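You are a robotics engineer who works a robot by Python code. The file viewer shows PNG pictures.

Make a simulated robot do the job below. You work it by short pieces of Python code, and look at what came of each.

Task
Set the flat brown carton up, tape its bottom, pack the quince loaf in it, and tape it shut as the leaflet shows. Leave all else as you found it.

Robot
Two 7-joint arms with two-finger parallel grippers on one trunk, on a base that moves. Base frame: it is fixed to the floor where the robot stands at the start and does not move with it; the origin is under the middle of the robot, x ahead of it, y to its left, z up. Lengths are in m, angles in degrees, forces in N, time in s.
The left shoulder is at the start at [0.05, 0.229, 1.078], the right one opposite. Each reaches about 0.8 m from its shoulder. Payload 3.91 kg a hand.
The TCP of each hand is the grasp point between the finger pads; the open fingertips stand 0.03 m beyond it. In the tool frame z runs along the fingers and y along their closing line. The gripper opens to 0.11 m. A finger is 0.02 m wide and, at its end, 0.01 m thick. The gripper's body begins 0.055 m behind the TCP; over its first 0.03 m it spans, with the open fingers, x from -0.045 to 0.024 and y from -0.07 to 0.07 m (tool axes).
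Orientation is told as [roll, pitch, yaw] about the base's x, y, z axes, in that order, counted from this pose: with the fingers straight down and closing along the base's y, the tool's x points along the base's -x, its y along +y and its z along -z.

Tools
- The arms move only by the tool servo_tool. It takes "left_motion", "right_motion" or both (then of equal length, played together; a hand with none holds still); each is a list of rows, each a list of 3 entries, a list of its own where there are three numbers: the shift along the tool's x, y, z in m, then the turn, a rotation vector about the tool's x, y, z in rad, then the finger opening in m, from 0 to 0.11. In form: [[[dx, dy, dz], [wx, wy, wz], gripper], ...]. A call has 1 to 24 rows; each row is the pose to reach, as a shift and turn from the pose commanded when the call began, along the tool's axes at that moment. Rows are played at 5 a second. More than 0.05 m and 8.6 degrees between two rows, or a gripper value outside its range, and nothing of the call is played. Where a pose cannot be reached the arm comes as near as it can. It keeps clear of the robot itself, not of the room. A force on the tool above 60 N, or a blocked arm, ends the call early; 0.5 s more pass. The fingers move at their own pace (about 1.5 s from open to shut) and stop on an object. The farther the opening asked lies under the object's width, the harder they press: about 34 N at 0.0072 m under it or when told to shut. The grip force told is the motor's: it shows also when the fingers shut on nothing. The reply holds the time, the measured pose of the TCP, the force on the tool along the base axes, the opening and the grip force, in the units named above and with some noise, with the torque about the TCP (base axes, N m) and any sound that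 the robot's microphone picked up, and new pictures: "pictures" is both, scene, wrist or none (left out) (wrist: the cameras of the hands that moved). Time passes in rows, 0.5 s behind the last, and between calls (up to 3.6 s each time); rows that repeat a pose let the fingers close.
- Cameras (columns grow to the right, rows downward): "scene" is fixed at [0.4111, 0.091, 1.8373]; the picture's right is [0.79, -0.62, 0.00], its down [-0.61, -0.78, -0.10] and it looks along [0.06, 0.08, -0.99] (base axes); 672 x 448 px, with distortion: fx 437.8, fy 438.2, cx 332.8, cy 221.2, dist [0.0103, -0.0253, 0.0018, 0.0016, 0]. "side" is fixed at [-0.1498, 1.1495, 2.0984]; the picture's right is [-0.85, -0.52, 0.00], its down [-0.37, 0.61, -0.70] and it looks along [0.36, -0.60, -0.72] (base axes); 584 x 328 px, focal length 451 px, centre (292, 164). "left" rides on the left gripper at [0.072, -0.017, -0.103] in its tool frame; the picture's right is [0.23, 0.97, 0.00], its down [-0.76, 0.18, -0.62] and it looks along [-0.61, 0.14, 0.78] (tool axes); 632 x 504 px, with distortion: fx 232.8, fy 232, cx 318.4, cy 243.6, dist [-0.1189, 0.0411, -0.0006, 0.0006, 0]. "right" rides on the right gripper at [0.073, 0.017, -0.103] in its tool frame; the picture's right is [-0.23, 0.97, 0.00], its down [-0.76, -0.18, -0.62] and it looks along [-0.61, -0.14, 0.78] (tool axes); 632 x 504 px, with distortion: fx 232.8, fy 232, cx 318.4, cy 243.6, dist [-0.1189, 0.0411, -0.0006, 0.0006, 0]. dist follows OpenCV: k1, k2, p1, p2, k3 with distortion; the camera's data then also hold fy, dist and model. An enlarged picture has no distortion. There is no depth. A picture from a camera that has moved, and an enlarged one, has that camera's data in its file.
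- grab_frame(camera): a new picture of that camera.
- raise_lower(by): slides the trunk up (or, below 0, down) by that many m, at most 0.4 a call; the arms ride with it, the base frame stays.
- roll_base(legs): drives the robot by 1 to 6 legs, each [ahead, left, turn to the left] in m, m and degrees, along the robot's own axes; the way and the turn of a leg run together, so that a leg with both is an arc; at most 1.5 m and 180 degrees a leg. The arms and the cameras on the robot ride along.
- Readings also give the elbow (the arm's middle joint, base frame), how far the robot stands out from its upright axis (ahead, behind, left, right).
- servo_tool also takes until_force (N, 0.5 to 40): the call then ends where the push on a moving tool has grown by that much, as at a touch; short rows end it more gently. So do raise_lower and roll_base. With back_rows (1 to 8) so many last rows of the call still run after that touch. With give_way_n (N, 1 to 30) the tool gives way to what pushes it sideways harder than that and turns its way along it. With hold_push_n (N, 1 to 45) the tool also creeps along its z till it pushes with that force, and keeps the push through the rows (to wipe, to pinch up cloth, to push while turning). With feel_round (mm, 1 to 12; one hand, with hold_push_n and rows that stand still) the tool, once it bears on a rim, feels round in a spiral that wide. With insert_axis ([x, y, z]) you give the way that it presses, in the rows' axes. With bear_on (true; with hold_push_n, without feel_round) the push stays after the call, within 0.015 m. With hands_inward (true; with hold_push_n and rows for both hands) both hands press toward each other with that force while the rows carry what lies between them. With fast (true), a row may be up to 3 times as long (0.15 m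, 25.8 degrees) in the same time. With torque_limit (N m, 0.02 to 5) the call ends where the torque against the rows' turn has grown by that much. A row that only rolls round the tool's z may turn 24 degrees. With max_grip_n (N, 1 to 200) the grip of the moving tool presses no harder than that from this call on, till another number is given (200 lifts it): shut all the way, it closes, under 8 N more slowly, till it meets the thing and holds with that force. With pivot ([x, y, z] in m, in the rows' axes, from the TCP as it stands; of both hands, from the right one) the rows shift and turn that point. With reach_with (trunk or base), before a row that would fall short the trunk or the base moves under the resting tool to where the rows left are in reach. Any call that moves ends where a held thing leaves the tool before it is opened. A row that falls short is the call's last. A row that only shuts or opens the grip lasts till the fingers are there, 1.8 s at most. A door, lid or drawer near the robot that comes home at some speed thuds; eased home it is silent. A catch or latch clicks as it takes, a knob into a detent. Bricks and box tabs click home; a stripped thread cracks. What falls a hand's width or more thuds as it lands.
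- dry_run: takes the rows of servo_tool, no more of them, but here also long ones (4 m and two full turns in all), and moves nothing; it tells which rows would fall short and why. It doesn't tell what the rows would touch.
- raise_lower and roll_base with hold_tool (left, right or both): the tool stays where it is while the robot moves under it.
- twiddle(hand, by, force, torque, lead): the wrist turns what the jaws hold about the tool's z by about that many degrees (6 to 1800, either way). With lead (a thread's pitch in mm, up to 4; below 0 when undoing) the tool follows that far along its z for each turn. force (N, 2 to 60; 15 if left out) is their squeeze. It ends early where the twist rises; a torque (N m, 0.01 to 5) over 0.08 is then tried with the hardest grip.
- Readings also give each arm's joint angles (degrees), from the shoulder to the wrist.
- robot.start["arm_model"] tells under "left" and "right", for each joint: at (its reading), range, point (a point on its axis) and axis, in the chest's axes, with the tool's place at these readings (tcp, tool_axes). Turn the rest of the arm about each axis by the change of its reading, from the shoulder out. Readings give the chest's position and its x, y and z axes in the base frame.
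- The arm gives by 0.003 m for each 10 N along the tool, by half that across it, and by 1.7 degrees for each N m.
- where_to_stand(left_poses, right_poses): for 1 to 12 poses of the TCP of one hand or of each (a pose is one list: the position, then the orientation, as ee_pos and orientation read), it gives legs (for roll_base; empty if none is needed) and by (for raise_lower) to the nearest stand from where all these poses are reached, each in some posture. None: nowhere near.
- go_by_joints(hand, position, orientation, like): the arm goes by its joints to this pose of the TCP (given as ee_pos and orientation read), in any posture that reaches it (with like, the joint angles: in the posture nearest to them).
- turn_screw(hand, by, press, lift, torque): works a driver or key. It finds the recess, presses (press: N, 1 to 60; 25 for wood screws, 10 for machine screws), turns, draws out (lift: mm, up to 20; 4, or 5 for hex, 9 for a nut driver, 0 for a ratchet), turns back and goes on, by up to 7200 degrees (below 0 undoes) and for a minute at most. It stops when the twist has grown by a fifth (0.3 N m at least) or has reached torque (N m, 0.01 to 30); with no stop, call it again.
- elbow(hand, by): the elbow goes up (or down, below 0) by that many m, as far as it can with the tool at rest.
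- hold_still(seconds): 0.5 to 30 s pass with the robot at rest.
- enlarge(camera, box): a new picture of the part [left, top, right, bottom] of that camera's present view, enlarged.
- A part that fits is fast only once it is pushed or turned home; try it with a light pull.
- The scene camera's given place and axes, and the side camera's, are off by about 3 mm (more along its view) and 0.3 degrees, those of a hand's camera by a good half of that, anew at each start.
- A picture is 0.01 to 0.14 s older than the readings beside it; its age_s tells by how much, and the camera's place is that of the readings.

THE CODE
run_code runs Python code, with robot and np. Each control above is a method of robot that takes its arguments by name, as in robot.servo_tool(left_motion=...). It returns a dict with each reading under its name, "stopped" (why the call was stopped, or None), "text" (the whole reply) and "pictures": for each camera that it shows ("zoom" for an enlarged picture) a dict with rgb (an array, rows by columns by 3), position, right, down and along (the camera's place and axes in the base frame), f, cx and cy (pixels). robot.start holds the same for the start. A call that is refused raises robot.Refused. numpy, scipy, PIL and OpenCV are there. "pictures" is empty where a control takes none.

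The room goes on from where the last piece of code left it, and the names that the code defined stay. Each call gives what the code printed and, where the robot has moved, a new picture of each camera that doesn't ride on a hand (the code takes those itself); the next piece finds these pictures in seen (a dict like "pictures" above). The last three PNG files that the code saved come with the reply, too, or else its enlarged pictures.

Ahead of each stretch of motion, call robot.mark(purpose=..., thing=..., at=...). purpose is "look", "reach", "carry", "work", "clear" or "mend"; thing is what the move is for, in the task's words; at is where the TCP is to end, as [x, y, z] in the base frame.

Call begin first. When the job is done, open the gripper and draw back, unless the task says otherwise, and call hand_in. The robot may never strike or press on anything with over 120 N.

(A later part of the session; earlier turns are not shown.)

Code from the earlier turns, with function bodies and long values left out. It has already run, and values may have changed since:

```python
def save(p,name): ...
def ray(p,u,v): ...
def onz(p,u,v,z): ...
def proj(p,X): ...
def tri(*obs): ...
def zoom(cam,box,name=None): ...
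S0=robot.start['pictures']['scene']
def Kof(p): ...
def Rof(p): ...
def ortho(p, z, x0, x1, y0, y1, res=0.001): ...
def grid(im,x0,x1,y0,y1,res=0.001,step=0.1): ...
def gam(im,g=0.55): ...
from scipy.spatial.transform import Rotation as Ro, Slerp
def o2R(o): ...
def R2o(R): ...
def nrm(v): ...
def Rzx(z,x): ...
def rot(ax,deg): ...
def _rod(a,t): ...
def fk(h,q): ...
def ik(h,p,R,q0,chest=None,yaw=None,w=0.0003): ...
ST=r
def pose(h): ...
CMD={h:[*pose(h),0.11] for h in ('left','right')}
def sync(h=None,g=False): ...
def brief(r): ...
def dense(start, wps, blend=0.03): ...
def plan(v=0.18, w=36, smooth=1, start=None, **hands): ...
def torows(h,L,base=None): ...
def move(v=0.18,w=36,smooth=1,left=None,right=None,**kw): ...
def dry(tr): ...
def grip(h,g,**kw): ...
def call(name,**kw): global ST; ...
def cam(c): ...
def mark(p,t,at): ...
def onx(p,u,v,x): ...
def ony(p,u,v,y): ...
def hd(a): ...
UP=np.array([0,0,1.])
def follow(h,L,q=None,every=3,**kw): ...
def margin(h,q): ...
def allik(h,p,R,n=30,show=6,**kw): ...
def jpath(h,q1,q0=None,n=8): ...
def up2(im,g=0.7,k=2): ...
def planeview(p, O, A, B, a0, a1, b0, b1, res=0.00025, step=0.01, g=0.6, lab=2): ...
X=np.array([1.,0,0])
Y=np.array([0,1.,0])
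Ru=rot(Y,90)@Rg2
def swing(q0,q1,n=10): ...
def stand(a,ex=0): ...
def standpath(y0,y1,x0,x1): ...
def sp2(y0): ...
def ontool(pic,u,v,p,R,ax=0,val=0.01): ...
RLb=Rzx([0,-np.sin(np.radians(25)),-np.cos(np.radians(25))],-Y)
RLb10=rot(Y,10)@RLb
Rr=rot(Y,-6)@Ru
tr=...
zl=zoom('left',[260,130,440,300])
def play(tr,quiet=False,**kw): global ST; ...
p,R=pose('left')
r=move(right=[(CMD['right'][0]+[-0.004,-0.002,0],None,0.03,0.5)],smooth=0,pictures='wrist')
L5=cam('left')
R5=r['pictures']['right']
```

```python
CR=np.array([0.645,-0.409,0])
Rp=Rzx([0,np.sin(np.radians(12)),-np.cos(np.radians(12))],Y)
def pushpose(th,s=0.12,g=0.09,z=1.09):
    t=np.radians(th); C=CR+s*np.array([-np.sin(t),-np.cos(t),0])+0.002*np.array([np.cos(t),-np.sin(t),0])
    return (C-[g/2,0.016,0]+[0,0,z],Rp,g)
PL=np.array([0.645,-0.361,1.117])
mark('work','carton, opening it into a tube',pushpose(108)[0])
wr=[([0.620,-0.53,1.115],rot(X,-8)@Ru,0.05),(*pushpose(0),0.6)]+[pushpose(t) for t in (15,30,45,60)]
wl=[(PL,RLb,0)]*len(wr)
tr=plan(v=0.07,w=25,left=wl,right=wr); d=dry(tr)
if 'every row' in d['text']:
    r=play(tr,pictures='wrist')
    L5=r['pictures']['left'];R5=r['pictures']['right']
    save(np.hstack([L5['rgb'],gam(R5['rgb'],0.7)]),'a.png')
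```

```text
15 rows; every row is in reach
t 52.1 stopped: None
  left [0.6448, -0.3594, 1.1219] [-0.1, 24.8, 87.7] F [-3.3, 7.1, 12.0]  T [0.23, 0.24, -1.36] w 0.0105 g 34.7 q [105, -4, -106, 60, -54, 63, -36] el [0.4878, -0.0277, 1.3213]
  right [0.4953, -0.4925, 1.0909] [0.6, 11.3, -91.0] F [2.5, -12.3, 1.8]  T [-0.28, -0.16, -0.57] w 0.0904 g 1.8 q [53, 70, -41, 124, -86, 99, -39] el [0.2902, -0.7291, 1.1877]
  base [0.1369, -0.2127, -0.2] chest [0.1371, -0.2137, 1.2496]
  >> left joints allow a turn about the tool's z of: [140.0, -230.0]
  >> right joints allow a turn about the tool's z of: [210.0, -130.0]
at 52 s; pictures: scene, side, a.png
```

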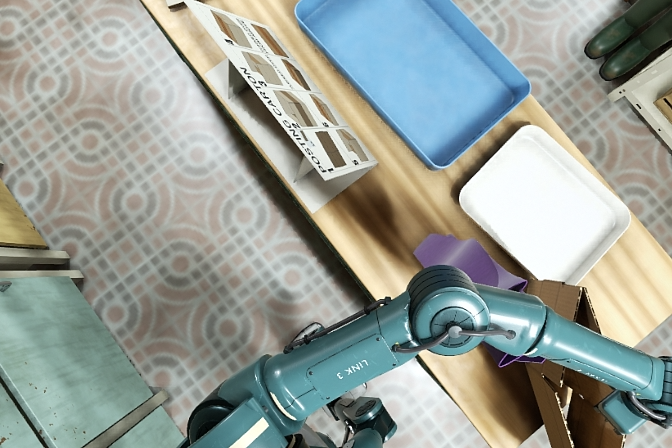

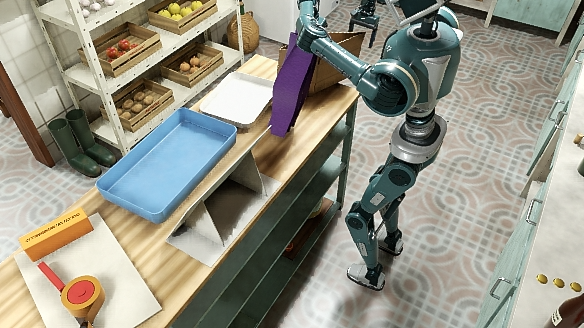

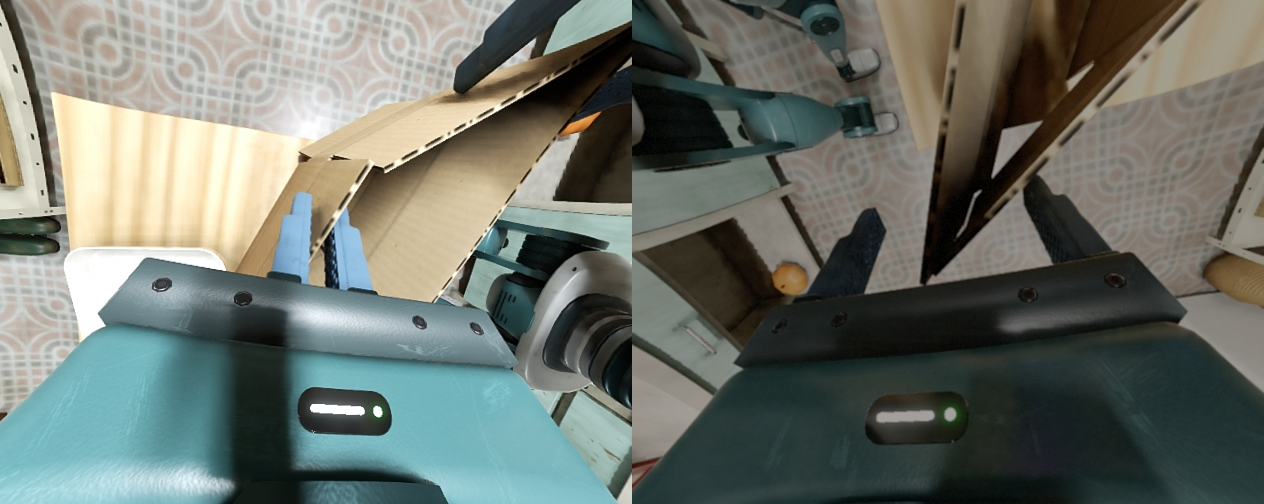

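```python
S6=seen['scene']
a=planeview(S0,[0,0,0.885],-Y,X,-0.15,0.35,0.62,1.04,res=0.0008,step=0.05,g=1,lab=1); b=planeview(S6,[0,0,0.885],-Y,X,-0.15,0.35,0.62,1.04,res=0.0008,step=0.05,g=1,lab=1)
save(np.hstack([a,b]),'a.png')
a=planeview(L5,[0,0,1.124],-Y,X,0.25,0.6,0.45,0.72,res=0.0005,step=0.02,g=1); b=planeview(R5,[0,0,1.124],-Y,X,0.25,0.6,0.45,0.72,res=0.0005,step=0.02,g=0.7)
save(np.hstack([a,b]),'b.png')
save(zoom('side',[280,0,400,110]),'c.png')
```

```text
at 52 s; pictures: a.png, b.png, c.png
```

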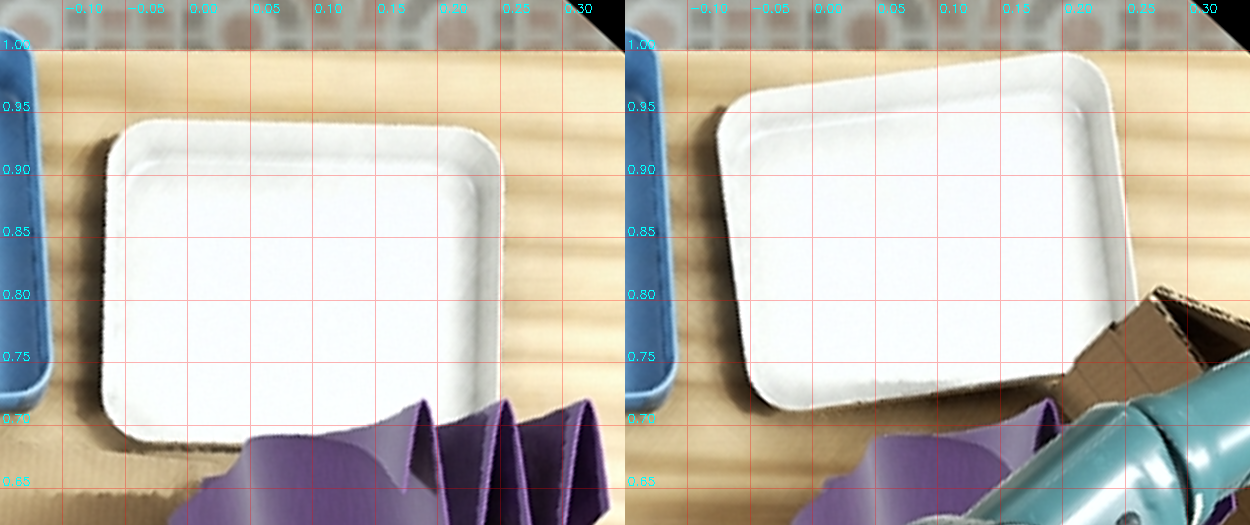

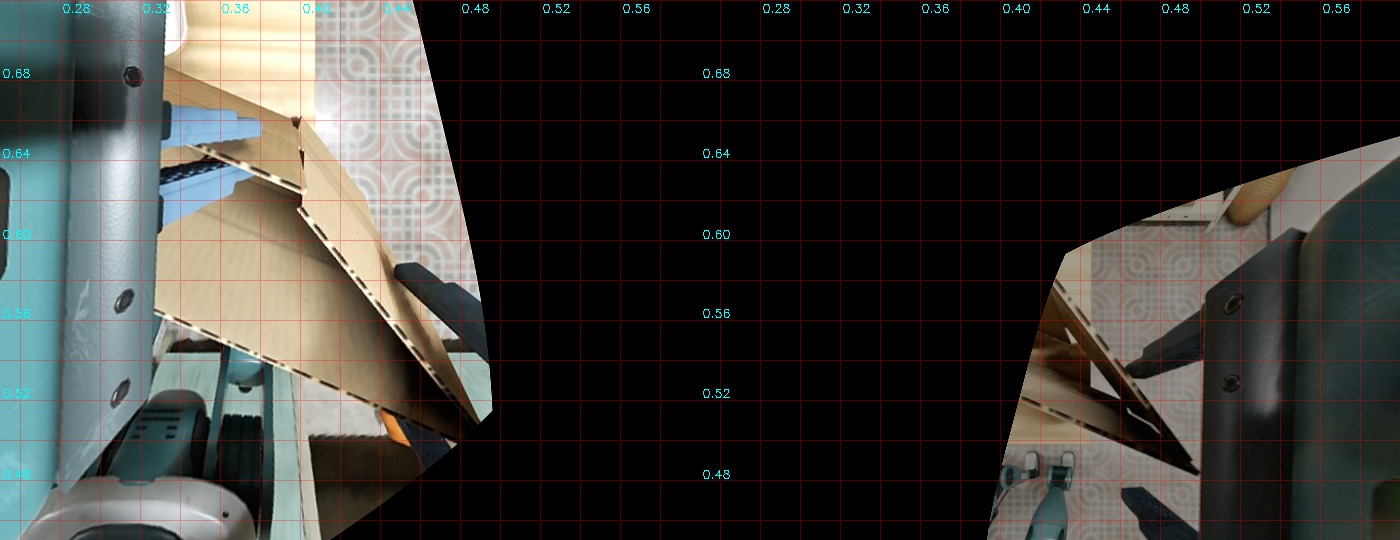

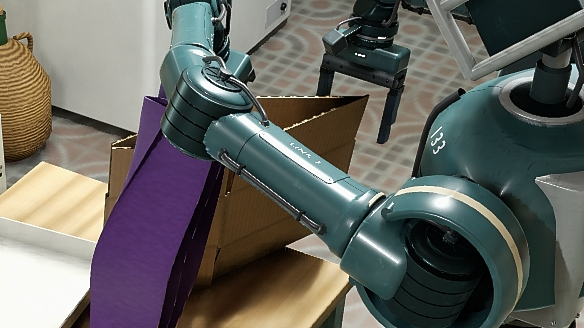

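```python
mark('mend','carton, easing the twist',pushpose(14)[0])
wr=[pushpose(t) for t in (45,30,14)]
wl=[(PL+[0,0,0.002],RLb,0)]*3
r=move(v=0.06,left=wl,right=wr,pictures='wrist')
L5=r['pictures']['left'];R5=r['pictures']['right']
def both(L=None,R=None,name='a.png'):
    global LL,RR
    LL=L or cam('left'); RR=R or cam('right'); save(np.hstack([LL['rgb'],gam(RR['rgb'],0.7)]),name)
both()
a=planeview(LL,[0,0,1.124],-Y,X,0.25,0.6,0.5,0.72,res=0.0005,step=0.02,g=1); b=planeview(RR,[0,0,1.124],-Y,X,0.25,0.6,0.5,0.72,res=0.0005,step=0.02,g=0.7)
save(np.hstack([a,b]),'b.png')
```

```text
t 54.5 stopped: None
  left [0.6476, -0.3609, 1.1202] [-0.2, 25.3, 90.0] F [0.3, -0.3, -0.6]  T [0.01, -0.04, 0.01] w 0.0029 g 33.9 q [105, -4, -107, 61, -55, 61, -33] el [0.4878, -0.0272, 1.3225]
  right [0.5735, -0.5415, 1.0891] [0.1, 12.2, -89.5] F [0.0, 0.2, 0.0]  T [-0.02, 0.01, -0.01] w 0.09 g 0.1 q [57, 64, -42, 103, -90, 103, -56] el [0.3232, -0.7154, 1.1773]
  base [0.1369, -0.2126, -0.2] chest [0.1384, -0.215, 1.2471]
  >> left joints allow a turn about the tool's z of: [140.0, -230.0]
  >> right joints allow a turn about the tool's z of: [220.0, -110.0]
at 55 s; pictures: scene, side, a.png, b.png
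```

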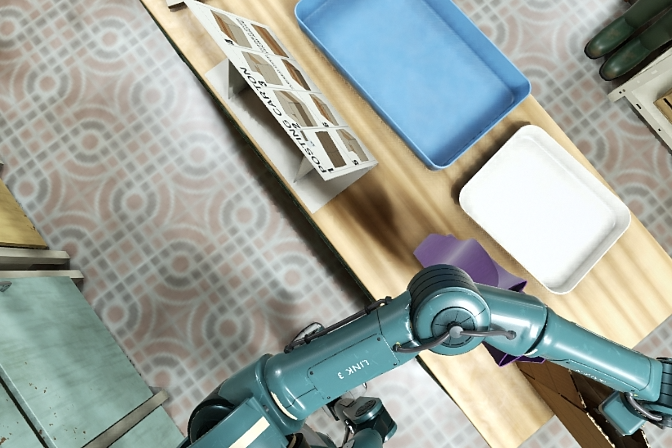

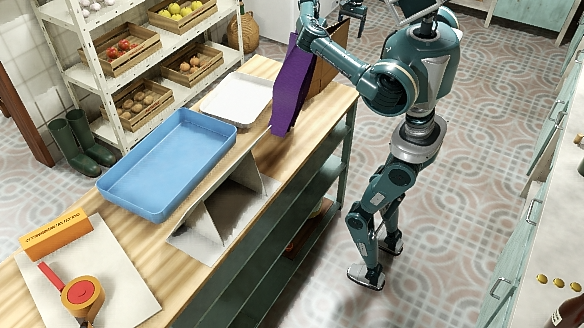

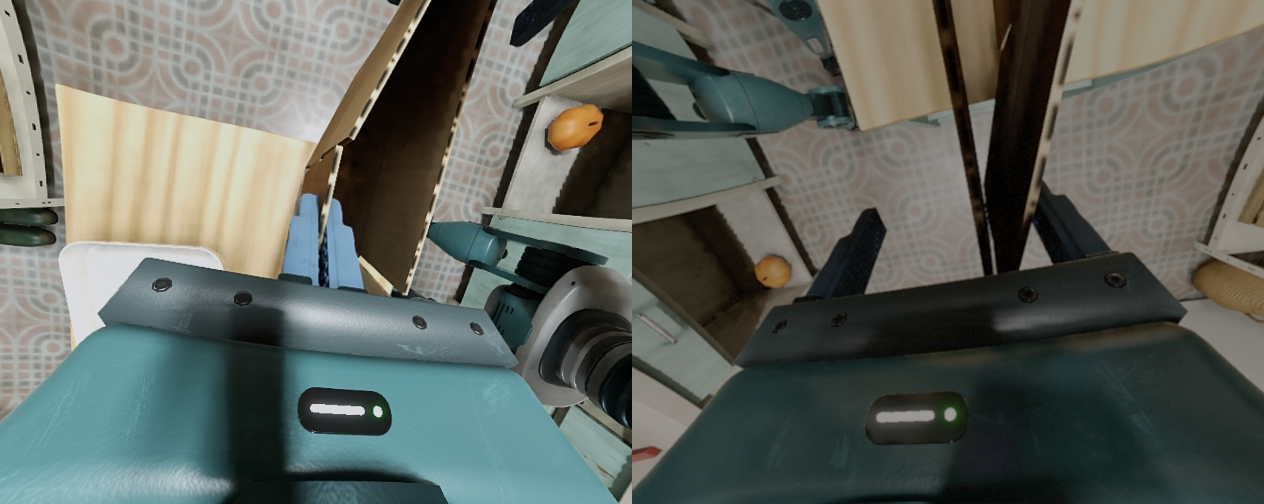

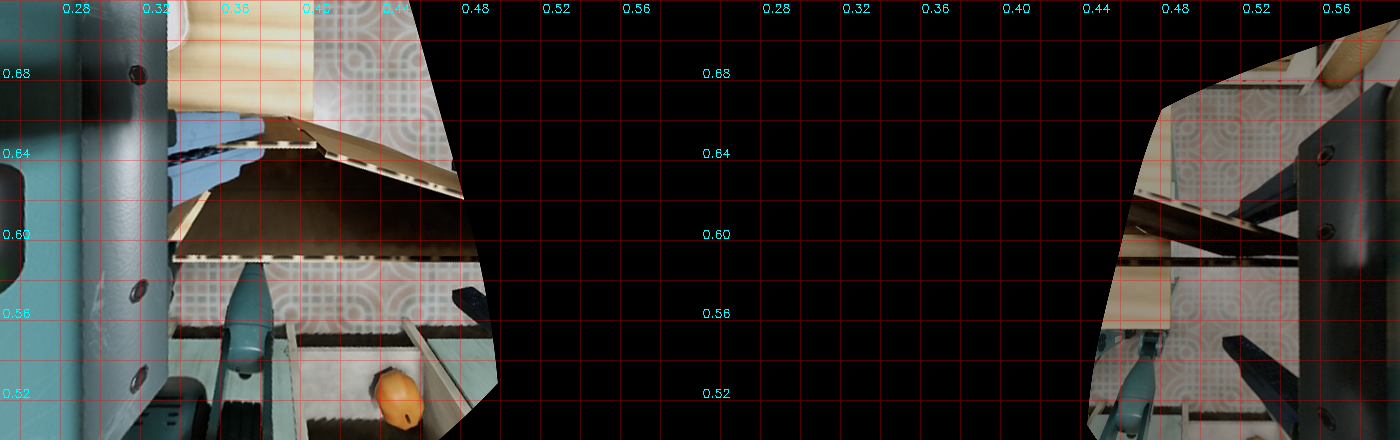

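```python
sync()
Rq=Rzx([0,np.sin(np.radians(22)),-np.cos(np.radians(22))],Y)
PG=np.array([0.592,-0.485,1.120])
mark('reach','near long flap of the carton',PG)
tr=plan(v=0.08,w=25,right=[([0.579,-0.538,1.14],None,0.08),([0.588,-0.52,1.17],Rq,0.045,0.5),([0.5905,-0.498,1.168],Rq,0.014,0.6),(None,None,0.014,0.2),([0.5905,-0.493,1.15],Rq,0.014),(PG,Rq,0.014)]); d=dry(tr)
r=play(tr,until_force=None) if False else play(tr)
both()
```

```text
14 rows; every row is in reach
t 57.8 stopped: None
  left [0.6476, -0.3611, 1.1197] [-0.2, 25.3, 90.0] F [-0.7, 1.2, -0.8]  T [0.0, -0.06, -0.04] w 0.0029 g 33.9 q [105, -4, -107, 61, -55, 61, -33] el [0.4879, -0.0286, 1.3218]
  right [0.5916, -0.4855, 1.1212] [-0.2, 22.0, -90.1] F [0.4, -1.4, 0.0]  T [-0.02, 0.01, -0.01] w 0.0134 g 0.0 q [66, 59, -49, 100, -81, 98, -50] el [0.3524, -0.6994, 1.1866]
  base [0.1369, -0.2126, -0.2] chest [0.1385, -0.215, 1.2471]
  >> right joints allow a turn about the tool's z of: [220.0, -120.0]
at 58 s; pictures: scene, side, a.png
```

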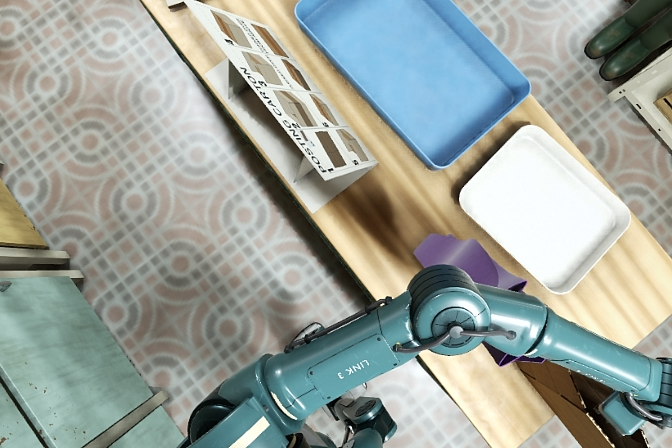

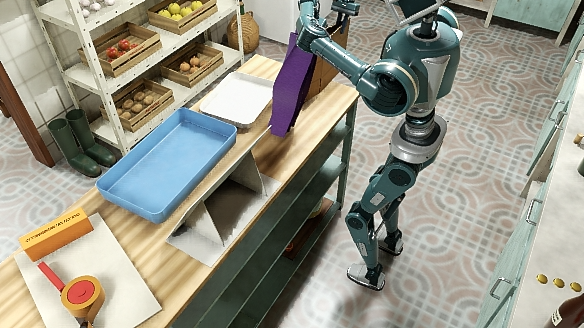

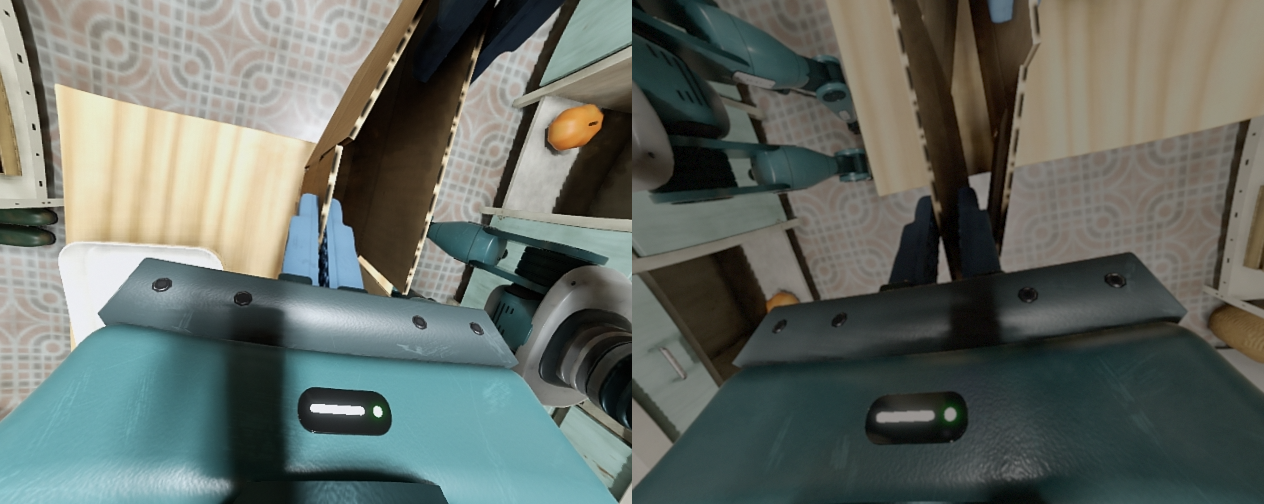

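```python
PG=np.array([0.595,-0.485,1.120]); TH0=17.8; WW=0.165
def arc(th): 
    t,t0=np.radians(th),np.radians(TH0)
    return (PG+WW*np.array([np.sin(t0)-np.sin(t),np.cos(t0)-np.cos(t),0]),Rq,0.0)
r=move(right=[(PG,Rq,0.0,0.2),(PG,Rq,0.0,0.4)],smooth=0,quiet=True); print(r['right_width'],r['right_grip_force'])
mark('work','carton, opening it into a tube',arc(50)[0])
r=move(v=0.05,right=[arc(t) for t in (24,30,36,43,50)],pictures='wrist')
both()
```

```text
0.0027 34.1
t 61.1 stopped: None
  left [0.6488, -0.3603, 1.1188] [-0.3, 25.2, 89.7] F [1.2, 2.9, -1.6]  T [-0.05, -0.04, -0.16] w 0.003 g 33.8 q [105, -4, -106, 61, -55, 61, -33] el [0.4893, -0.0278, 1.3204]
  right [0.5177, -0.4339, 1.1209] [-0.1, 22.0, -90.2] F [-1.5, -2.7, -0.5]  T [-0.05, -0.01, -0.17] w 0.0027 g 33.8 q [63, 63, -48, 120, -78, 93, -35] el [0.3278, -0.7121, 1.1878]
  base [0.1369, -0.2126, -0.2] chest [0.1385, -0.215, 1.2471]
  >> right joints allow a turn about the tool's z of: [210.0, -130.0]
at 61 s; pictures: scene, side, a.png
```

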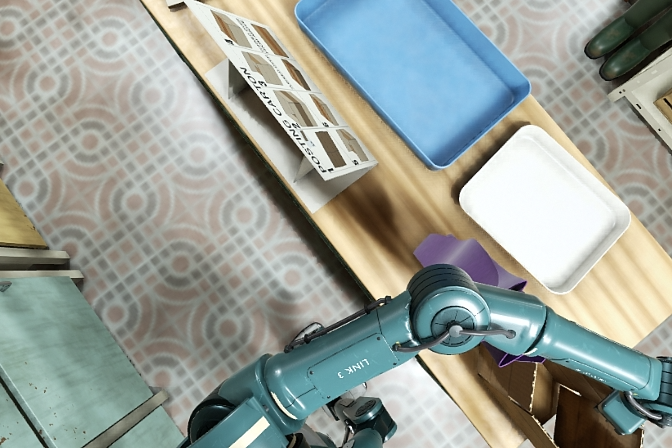

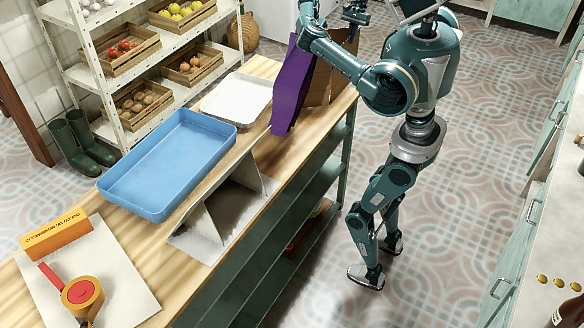

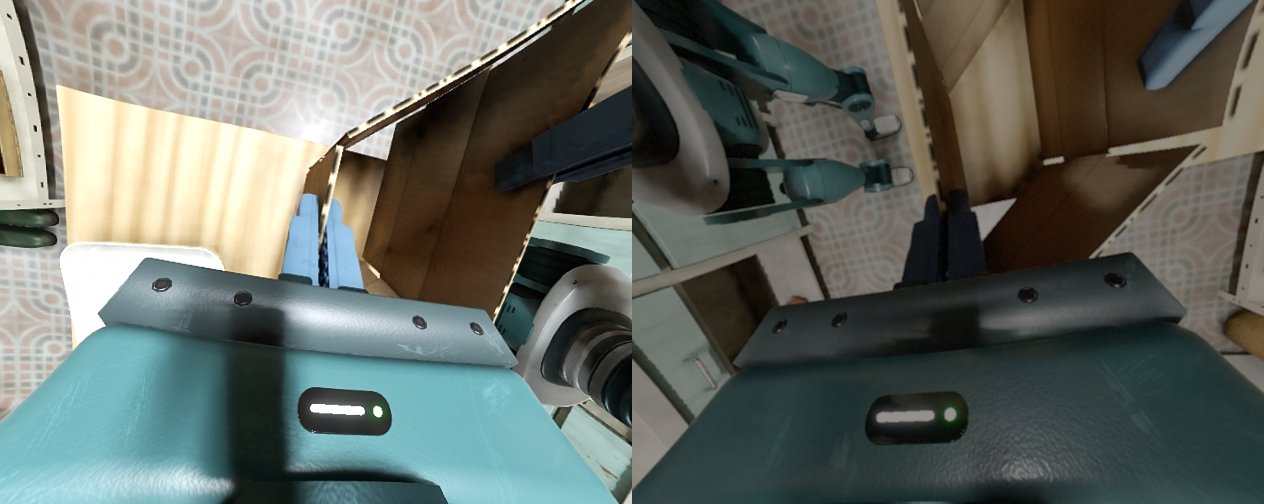

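```python
mark('work','carton, opening it into a tube',arc(90)[0])
tr=plan(v=0.065,right=[arc(t) for t in (58,66,74,82,90,98,106)]+[(*arc(106),0.2),arc(98),arc(90),(*arc(90),0.6)]); d=dry(tr)
if 'every row' in d['text']:
    r=play(tr); both()
```

```text
21 rows; every row is in reach
t 65.4 stopped: None
  left [0.649, -0.3618, 1.1194] [-0.9, 25.3, 89.6] F [2.8, 0.6, -0.8] [2.88, 0.92, -0.8] T [-0.01, -0.29, -0.15] w 0.003 g 33.7 q [105, -4, -107, 61, -55, 60, -33] el [0.487, -0.0261, 1.3223]
  right [0.4778, -0.3257, 1.1212] [-0.6, 22.0, -90.4] F [-3.3, -0.9, -0.6] [-2.82, -0.8, 0.2] T [-0.03, 0.22, -0.12] w 0.0026 g 33.5 q [67, 47, -53, 129, -85, 93, -12] el [0.3995, -0.6584, 1.1704]
  base [0.1369, -0.2126, -0.2] chest [0.1384, -0.215, 1.2471]
  >> right joints allow a turn about the tool's z of: [180.0, -160.0]
at 65 s; pictures: scene, side, a.png
```

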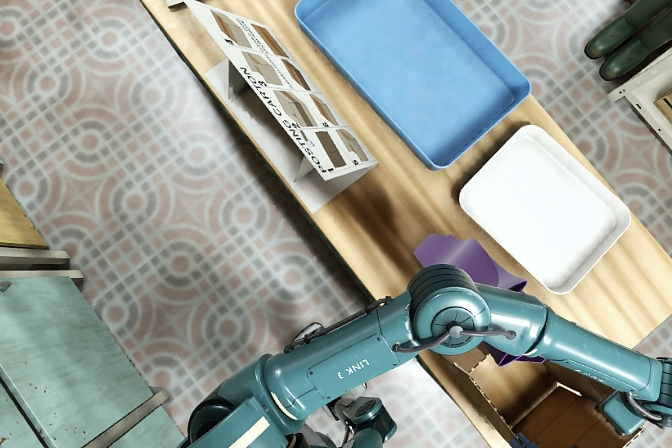

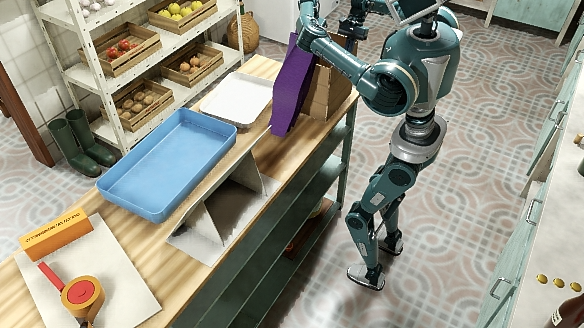

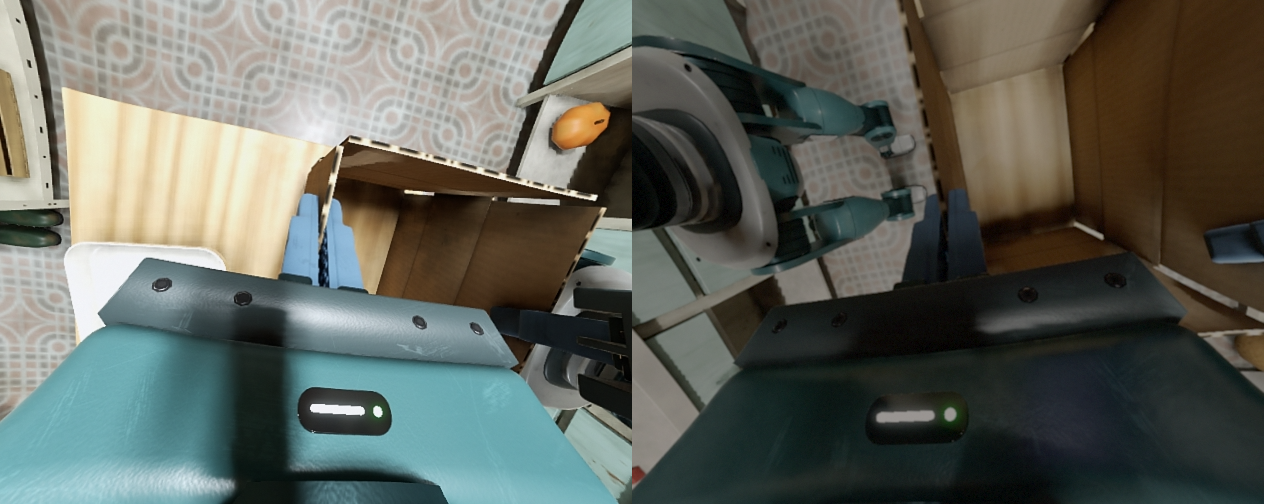

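```python
def arc2(th):
    t=np.radians(th); return (np.array([0.6455,-0.3279,1.120])+0.1665*np.array([-np.sin(t),-np.cos(t),0]),Rq,0.0)
print(CMD['right'][0],arc2(90)[0])
tr=plan(v=0.065,right=[arc2(t) for t in (98,106,115,124)]+[(*arc2(124),0.8)]); d=dry(tr)
if 'every row' in d['text']:
    r=play(tr); both(name='b.png')
    r=move(v=0.065,right=[arc2(t) for t in (115,106,98,90)]+[(*arc2(90),0.8)]); both()
```

```text
[ 0.4804 -0.3279  1.12  ] [ 0.479  -0.3279  1.12  ]
13 rows; every row is in reach
t 68.1 stopped: None
  left [0.649, -0.3611, 1.1204] [-1.1, 25.2, 89.3] F [5.6, -1.9, -0.6] [4.83, -1.5, -0.8] T [0.01, -0.36, -0.16] w 0.003 g 33.9 q [105, -4, -107, 61, -55, 60, -33] el [0.4848, -0.028, 1.3223]
  right [0.5052, -0.2332, 1.1204] [-0.9, 21.9, -90.7] F [-5.4, 0.9, 0.7] [-4.85, 1.0, 0.78] T [-0.08, 0.35, -0.16] w 0.0026 g 33.9 q [72, 28, -61, 117, -92, 94, -5] el [0.461, -0.5724, 1.1691]
  base [0.1369, -0.2126, -0.2] chest [0.1384, -0.215, 1.2471]
  >> right joints allow a turn about the tool's z of: [180.0, -160.0]
t 70.8 stopped: None
  left [0.6478, -0.3613, 1.1197] [-0.9, 25.1, 89.5] F [2.0, -1.3, -0.4] [2.91, 0.48, -0.96] T [0.04, -0.24, -0.08] w 0.003 g 34.7 q [105, -4, -107, 61, -55, 60, -33] el [0.4848, -0.028, 1.3223]
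  right [0.4773, -0.3269, 1.1209] [-0.5, 22.1, -90.3] F [-2.3, -1.0, 0.2] [-2.4, -0.3, 0.09] T [0.06, 0.22, -0.09] w 0.0026 g 33.6 q [67, 47, -53, 129, -85, 93, -12] el [0.3942, -0.6615, 1.1691]
  base [0.1369, -0.2126, -0.2] chest [0.1384, -0.2149, 1.2471]
  >> right joints allow a turn about the tool's z of: [180.0, -160.0]
at 71 s; pictures: scene, side, b.png, a.png
```

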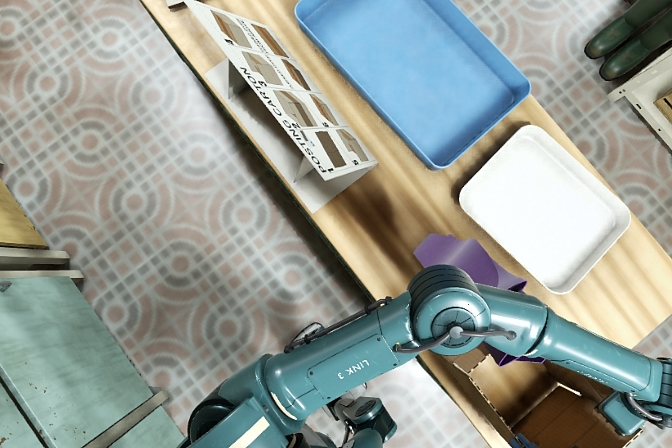

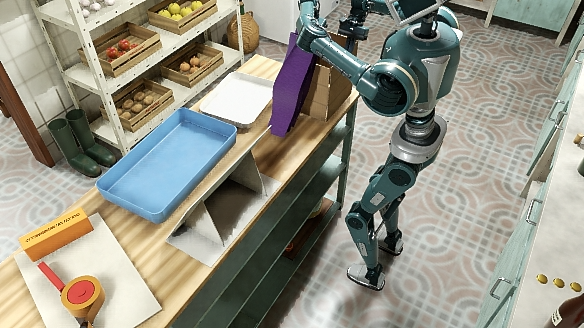

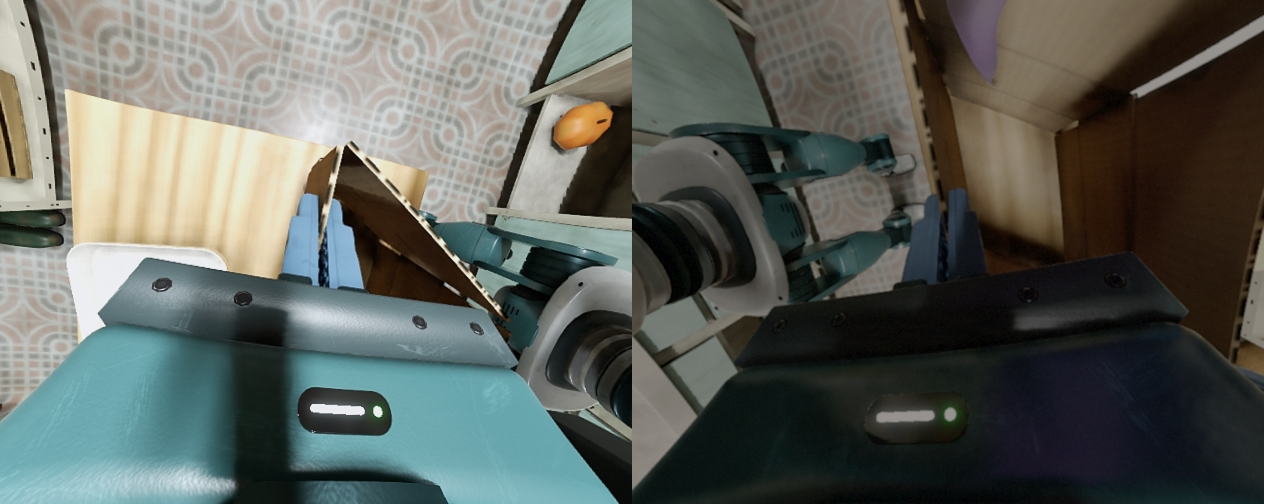

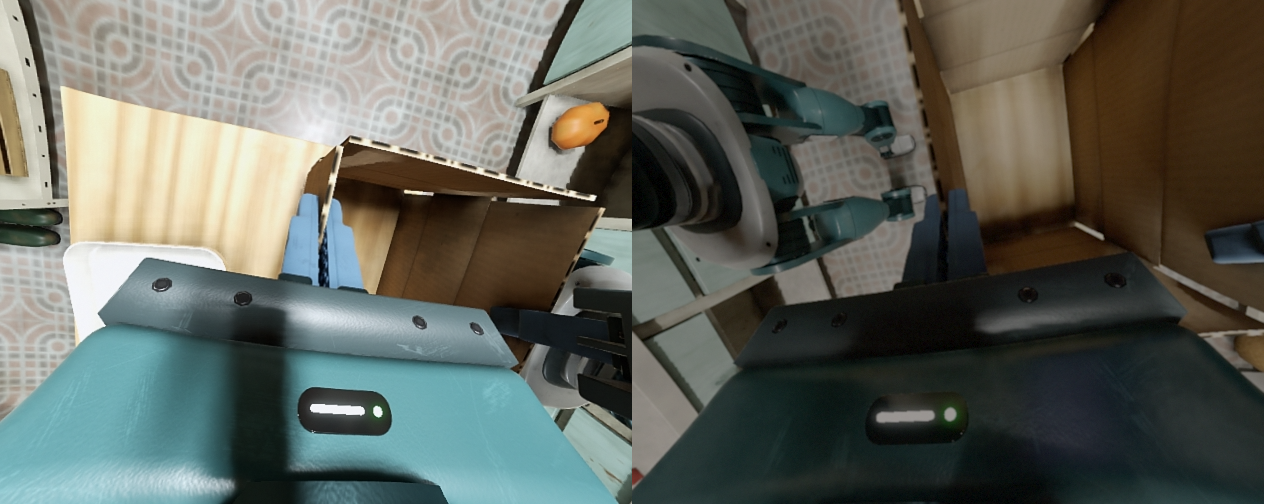

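```python
a=planeview(RR,[0.647,0,0],-Y,UP,0.14,0.45,0.83,1.15,res=0.0005,step=0.02,g=0.5)
b=planeview(LL,[0.478,0,0],-Y,UP,0.14,0.45,0.83,1.15,res=0.0005,step=0.02,g=0.6)
save(np.hstack([a,b]),'a.png')
zs_=zoom('scene',[420,310,660,448]); save(planeview(zs_,[0,0,1.122],-Y,X,0.1,0.45,0.42,0.72,res=0.0004,step=0.02,g=0.6),'b.png')
zd=zoom('side',[280,0,400,110]); save(zd,'c.png')
```

```text
at 71 s; pictures: a.png, b.png, c.png
```

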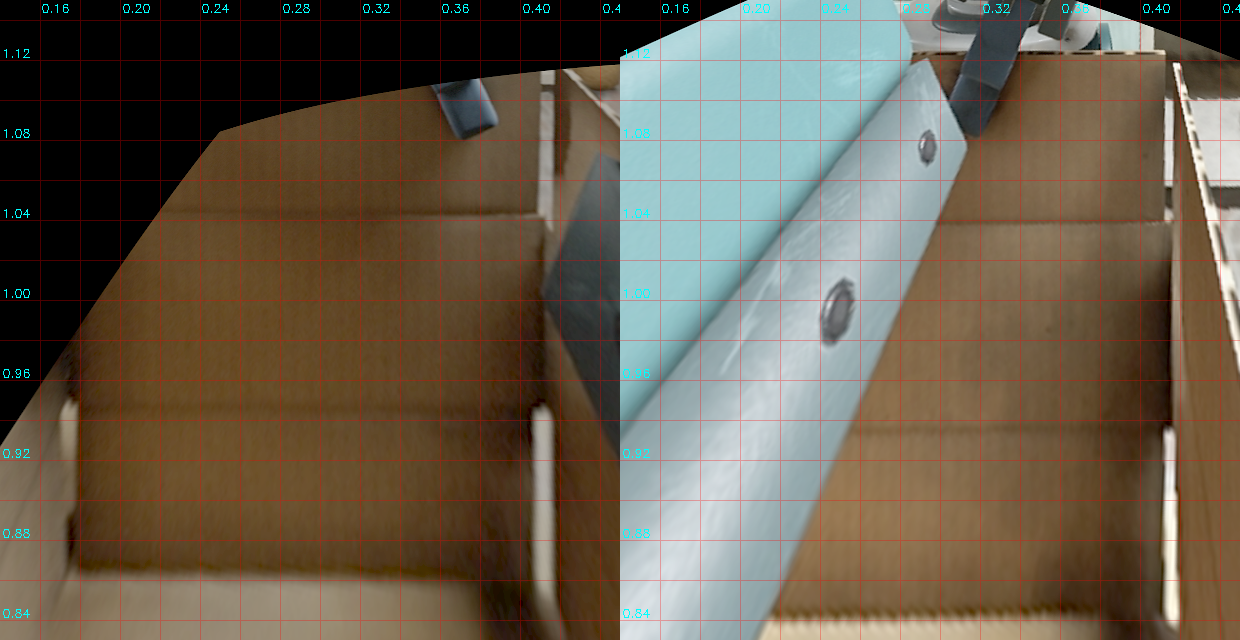

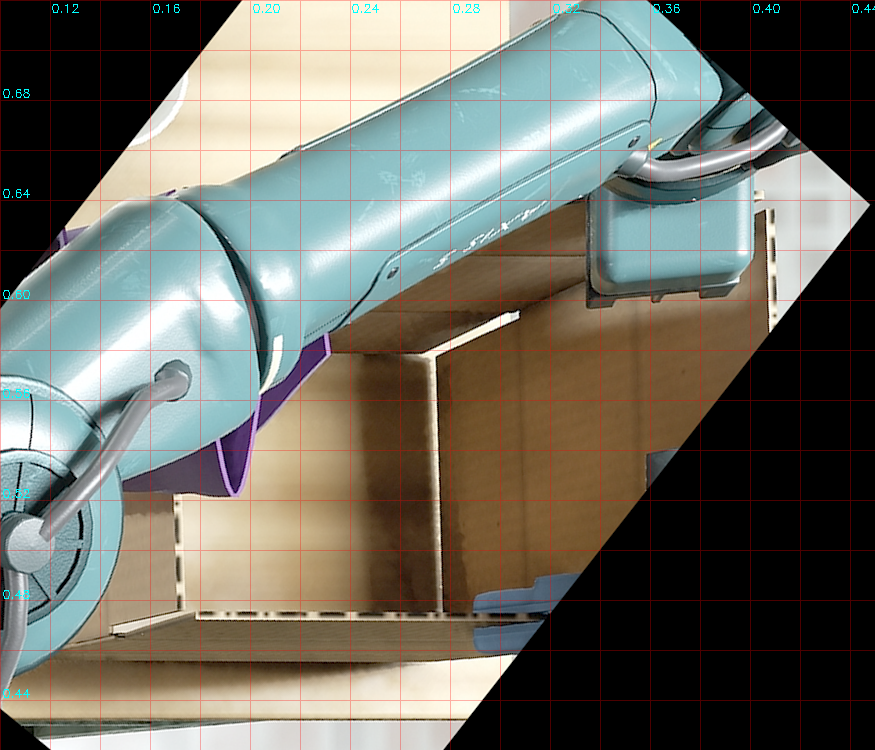

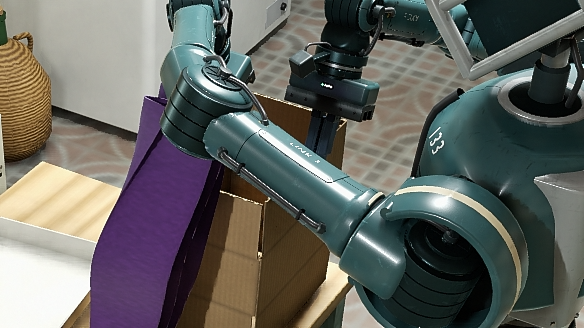

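```python
def foldpt(H,n,phi,R,rho=0.072,t=0.003):
    # H hinge point (inner edge), n inward horizontal; R tool with x toward n; returns TCP
    f=np.radians(phi); d=n*np.sin(f)+UP*np.cos(f); o=-n*np.cos(f)+UP*np.sin(f)
    s=np.sign(R[:,0]@n); lead=0.03*R[:,2]+0.01*s*R[:,0]; trail=0.03*R[:,2]-0.01*s*R[:,0]
    if lead@o<=trail@o: return H+rho*d+t*o-lead
    return H+(rho-0.02)*d+t*o-trail
HL=np.array([0.565,-0.175,1.036])
mark('reach','left short flap',foldpt(HL,-Y,0,RLb))
PRh=np.array([0.478,-0.3279,1.118])
wl=[([0.647,-0.361,1.119],RLb,0.018,0.4),([0.645,-0.335,1.172],RLb,0.03),([0.575,-0.135,1.172],RLb,0.08),([0.565,-0.105,1.14],RLb,0.08)]
tr=plan(v=0.15,left=wl,right=[(PRh,Rq,0)]*4); d=dry(tr)
r=play(tr); both()
```

```text
14 rows; every row is in reach
t 74.2 stopped: None
  left [0.563, -0.1069, 1.1422] [-0.7, 25.3, 89.9] F [-0.8, -0.9, 6.7]  T [-0.09, -0.25, -0.01] w 0.0804 g 0.1 q [117, 46, -111, 110, -60, 61, -34] el [0.3967, 0.2216, 1.3459]
  right [0.4769, -0.3271, 1.1199] [0.2, 22.1, -90.1] F [1.7, 1.5, 4.5]  T [0.05, 0.0, -0.04] w 0.0025 g 33.9 q [67, 47, -53, 130, -86, 93, -12] el [0.3943, -0.6585, 1.1716]
  base [0.1369, -0.2126, -0.2] chest [0.1377, -0.2138, 1.2478]
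  >> left joints allow a turn about the tool's z of: [140.0, -230.0]
  >> right joints allow a turn about the tool's z of: [180.0, -160.0]
at 74 s; pictures: scene, side, a.png
```

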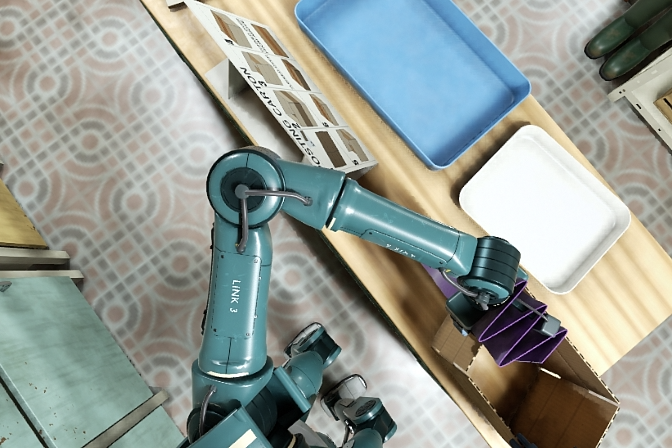

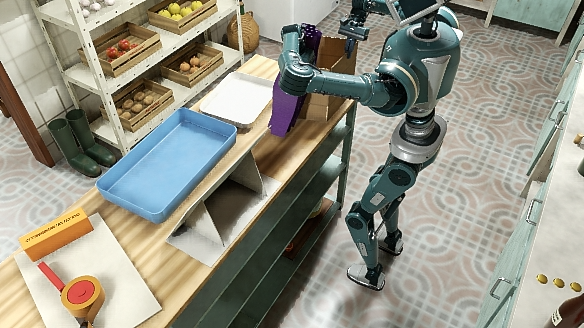

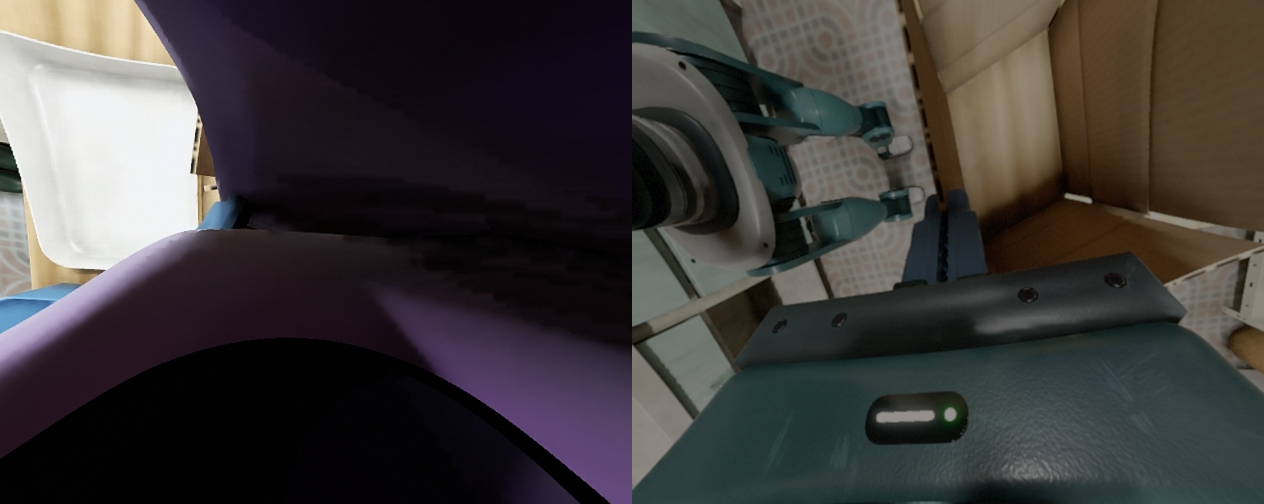

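```python
zs_=zoom('scene',[420,290,660,448]); save(planeview(zs_,[0,0,1.122],-Y,X,0.05,0.45,0.42,0.72,res=0.0004,step=0.02,g=0.6),'b.png')
save(planeview(RR,[0,0,0.85],-Y,X,0.05,0.45,0.42,0.72,res=0.0004,step=0.02,g=0.6),'a.png')
zd=zoom('side',[270,0,400,130]); save(zd,'c.png')
```

```text
at 74 s; pictures: b.png, a.png, c.png
```

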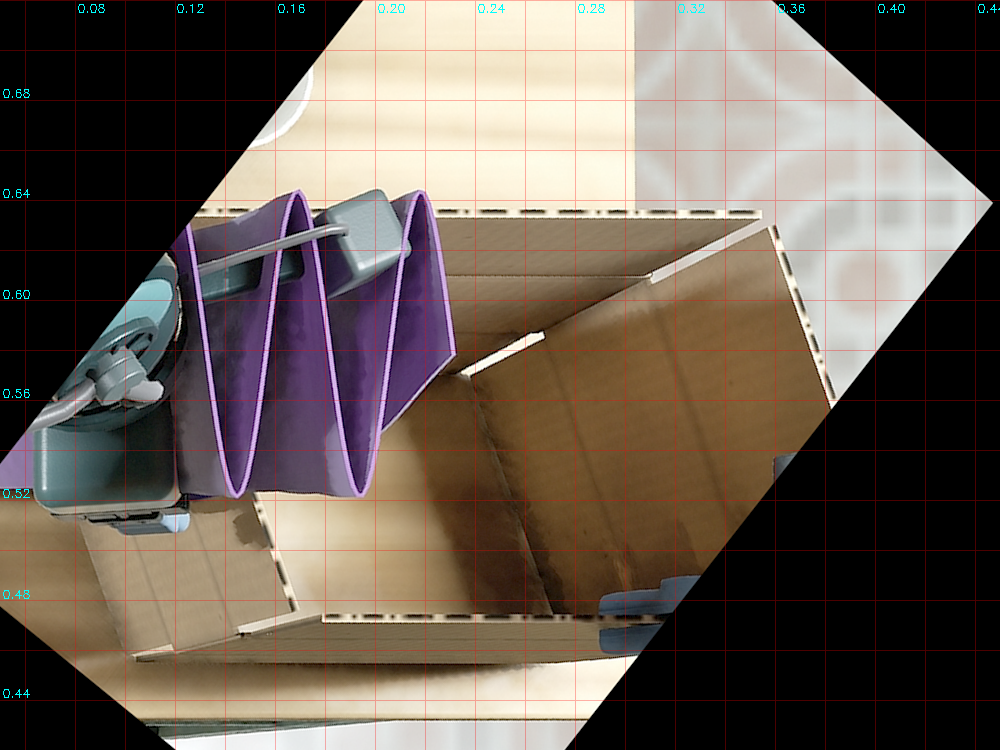

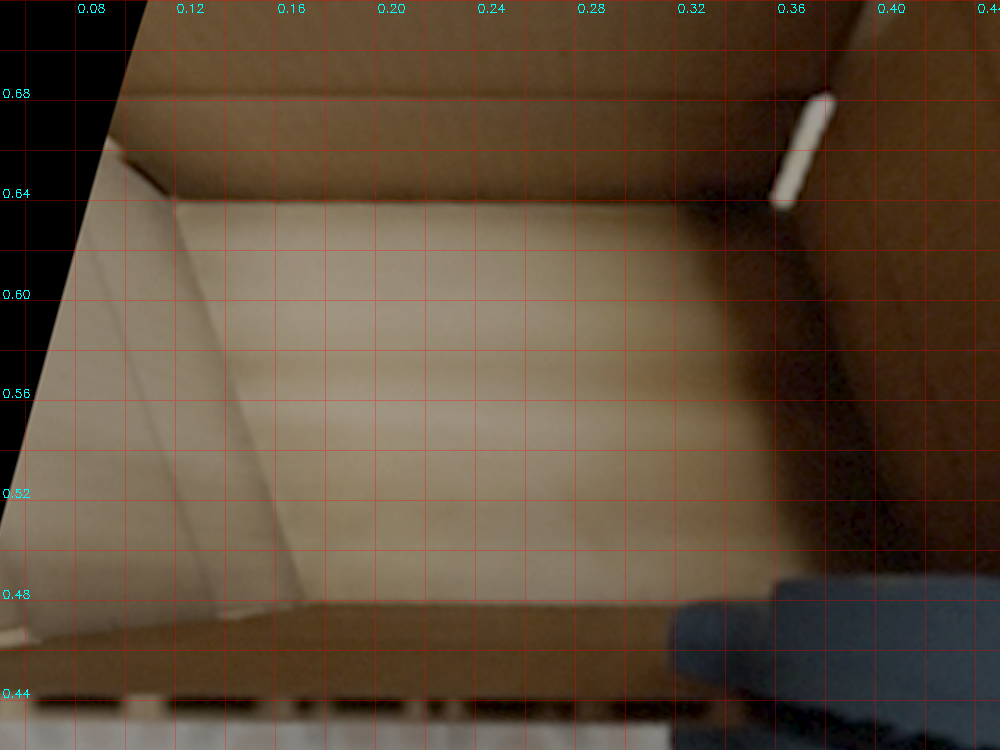

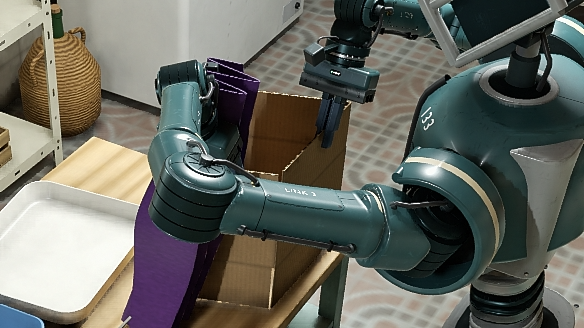

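```python
mark('work','left short flap',foldpt(HL,-Y,60,RLb))
p0=foldpt(HL,-Y,0,RLb,rho=0.062); print(p0)
wl=[([0.565,-0.100,1.152],RLb,0.09),([0.565,-0.078,1.150],RLb,0.095),([0.567,-0.080,p0[2]],RLb,0.095),(p0+[0.002,0,0],RLb,0.095)]+[(foldpt(HL+[0.002,0,0],-Y,f,RLb,rho=rh),RLb,0.095) for f,rh in ((15,0.063),(30,0.065),(45,0.067),(60,0.069))]
tr=plan(v=0.06,left=wl); d=dry(tr)
r=play(tr); both()
save(zoom('side',[270,0,400,130]),'c.png')
```

```text
[ 0.565  -0.1503  1.121 ]
18 rows; every row is in reach
t 78.2 stopped: None
  left [0.5668, -0.2097, 1.0989] [0.6, 25.1, 89.7] F [1.6, 10.3, 8.5]  T [0.06, 0.43, -0.49] w 0.0948 g 0.1 q [111, 27, -112, 104, -63, 52, -25] el [0.4576, 0.1396, 1.3443]
  right [0.4775, -0.3302, 1.122] [0.8, 22.1, -90.4] F [-3.2, -10.9, 3.9]  T [0.1, -0.4, -0.35] w 0.0025 g 33.9 q [66, 48, -53, 130, -86, 93, -12] el [0.3934, -0.663, 1.1712]
  base [0.1369, -0.2127, -0.2] chest [0.1372, -0.2138, 1.2484]
  >> left joints allow a turn about the tool's z of: [150.0, -230.0]
at 78 s; pictures: scene, side, a.png, c.png
```

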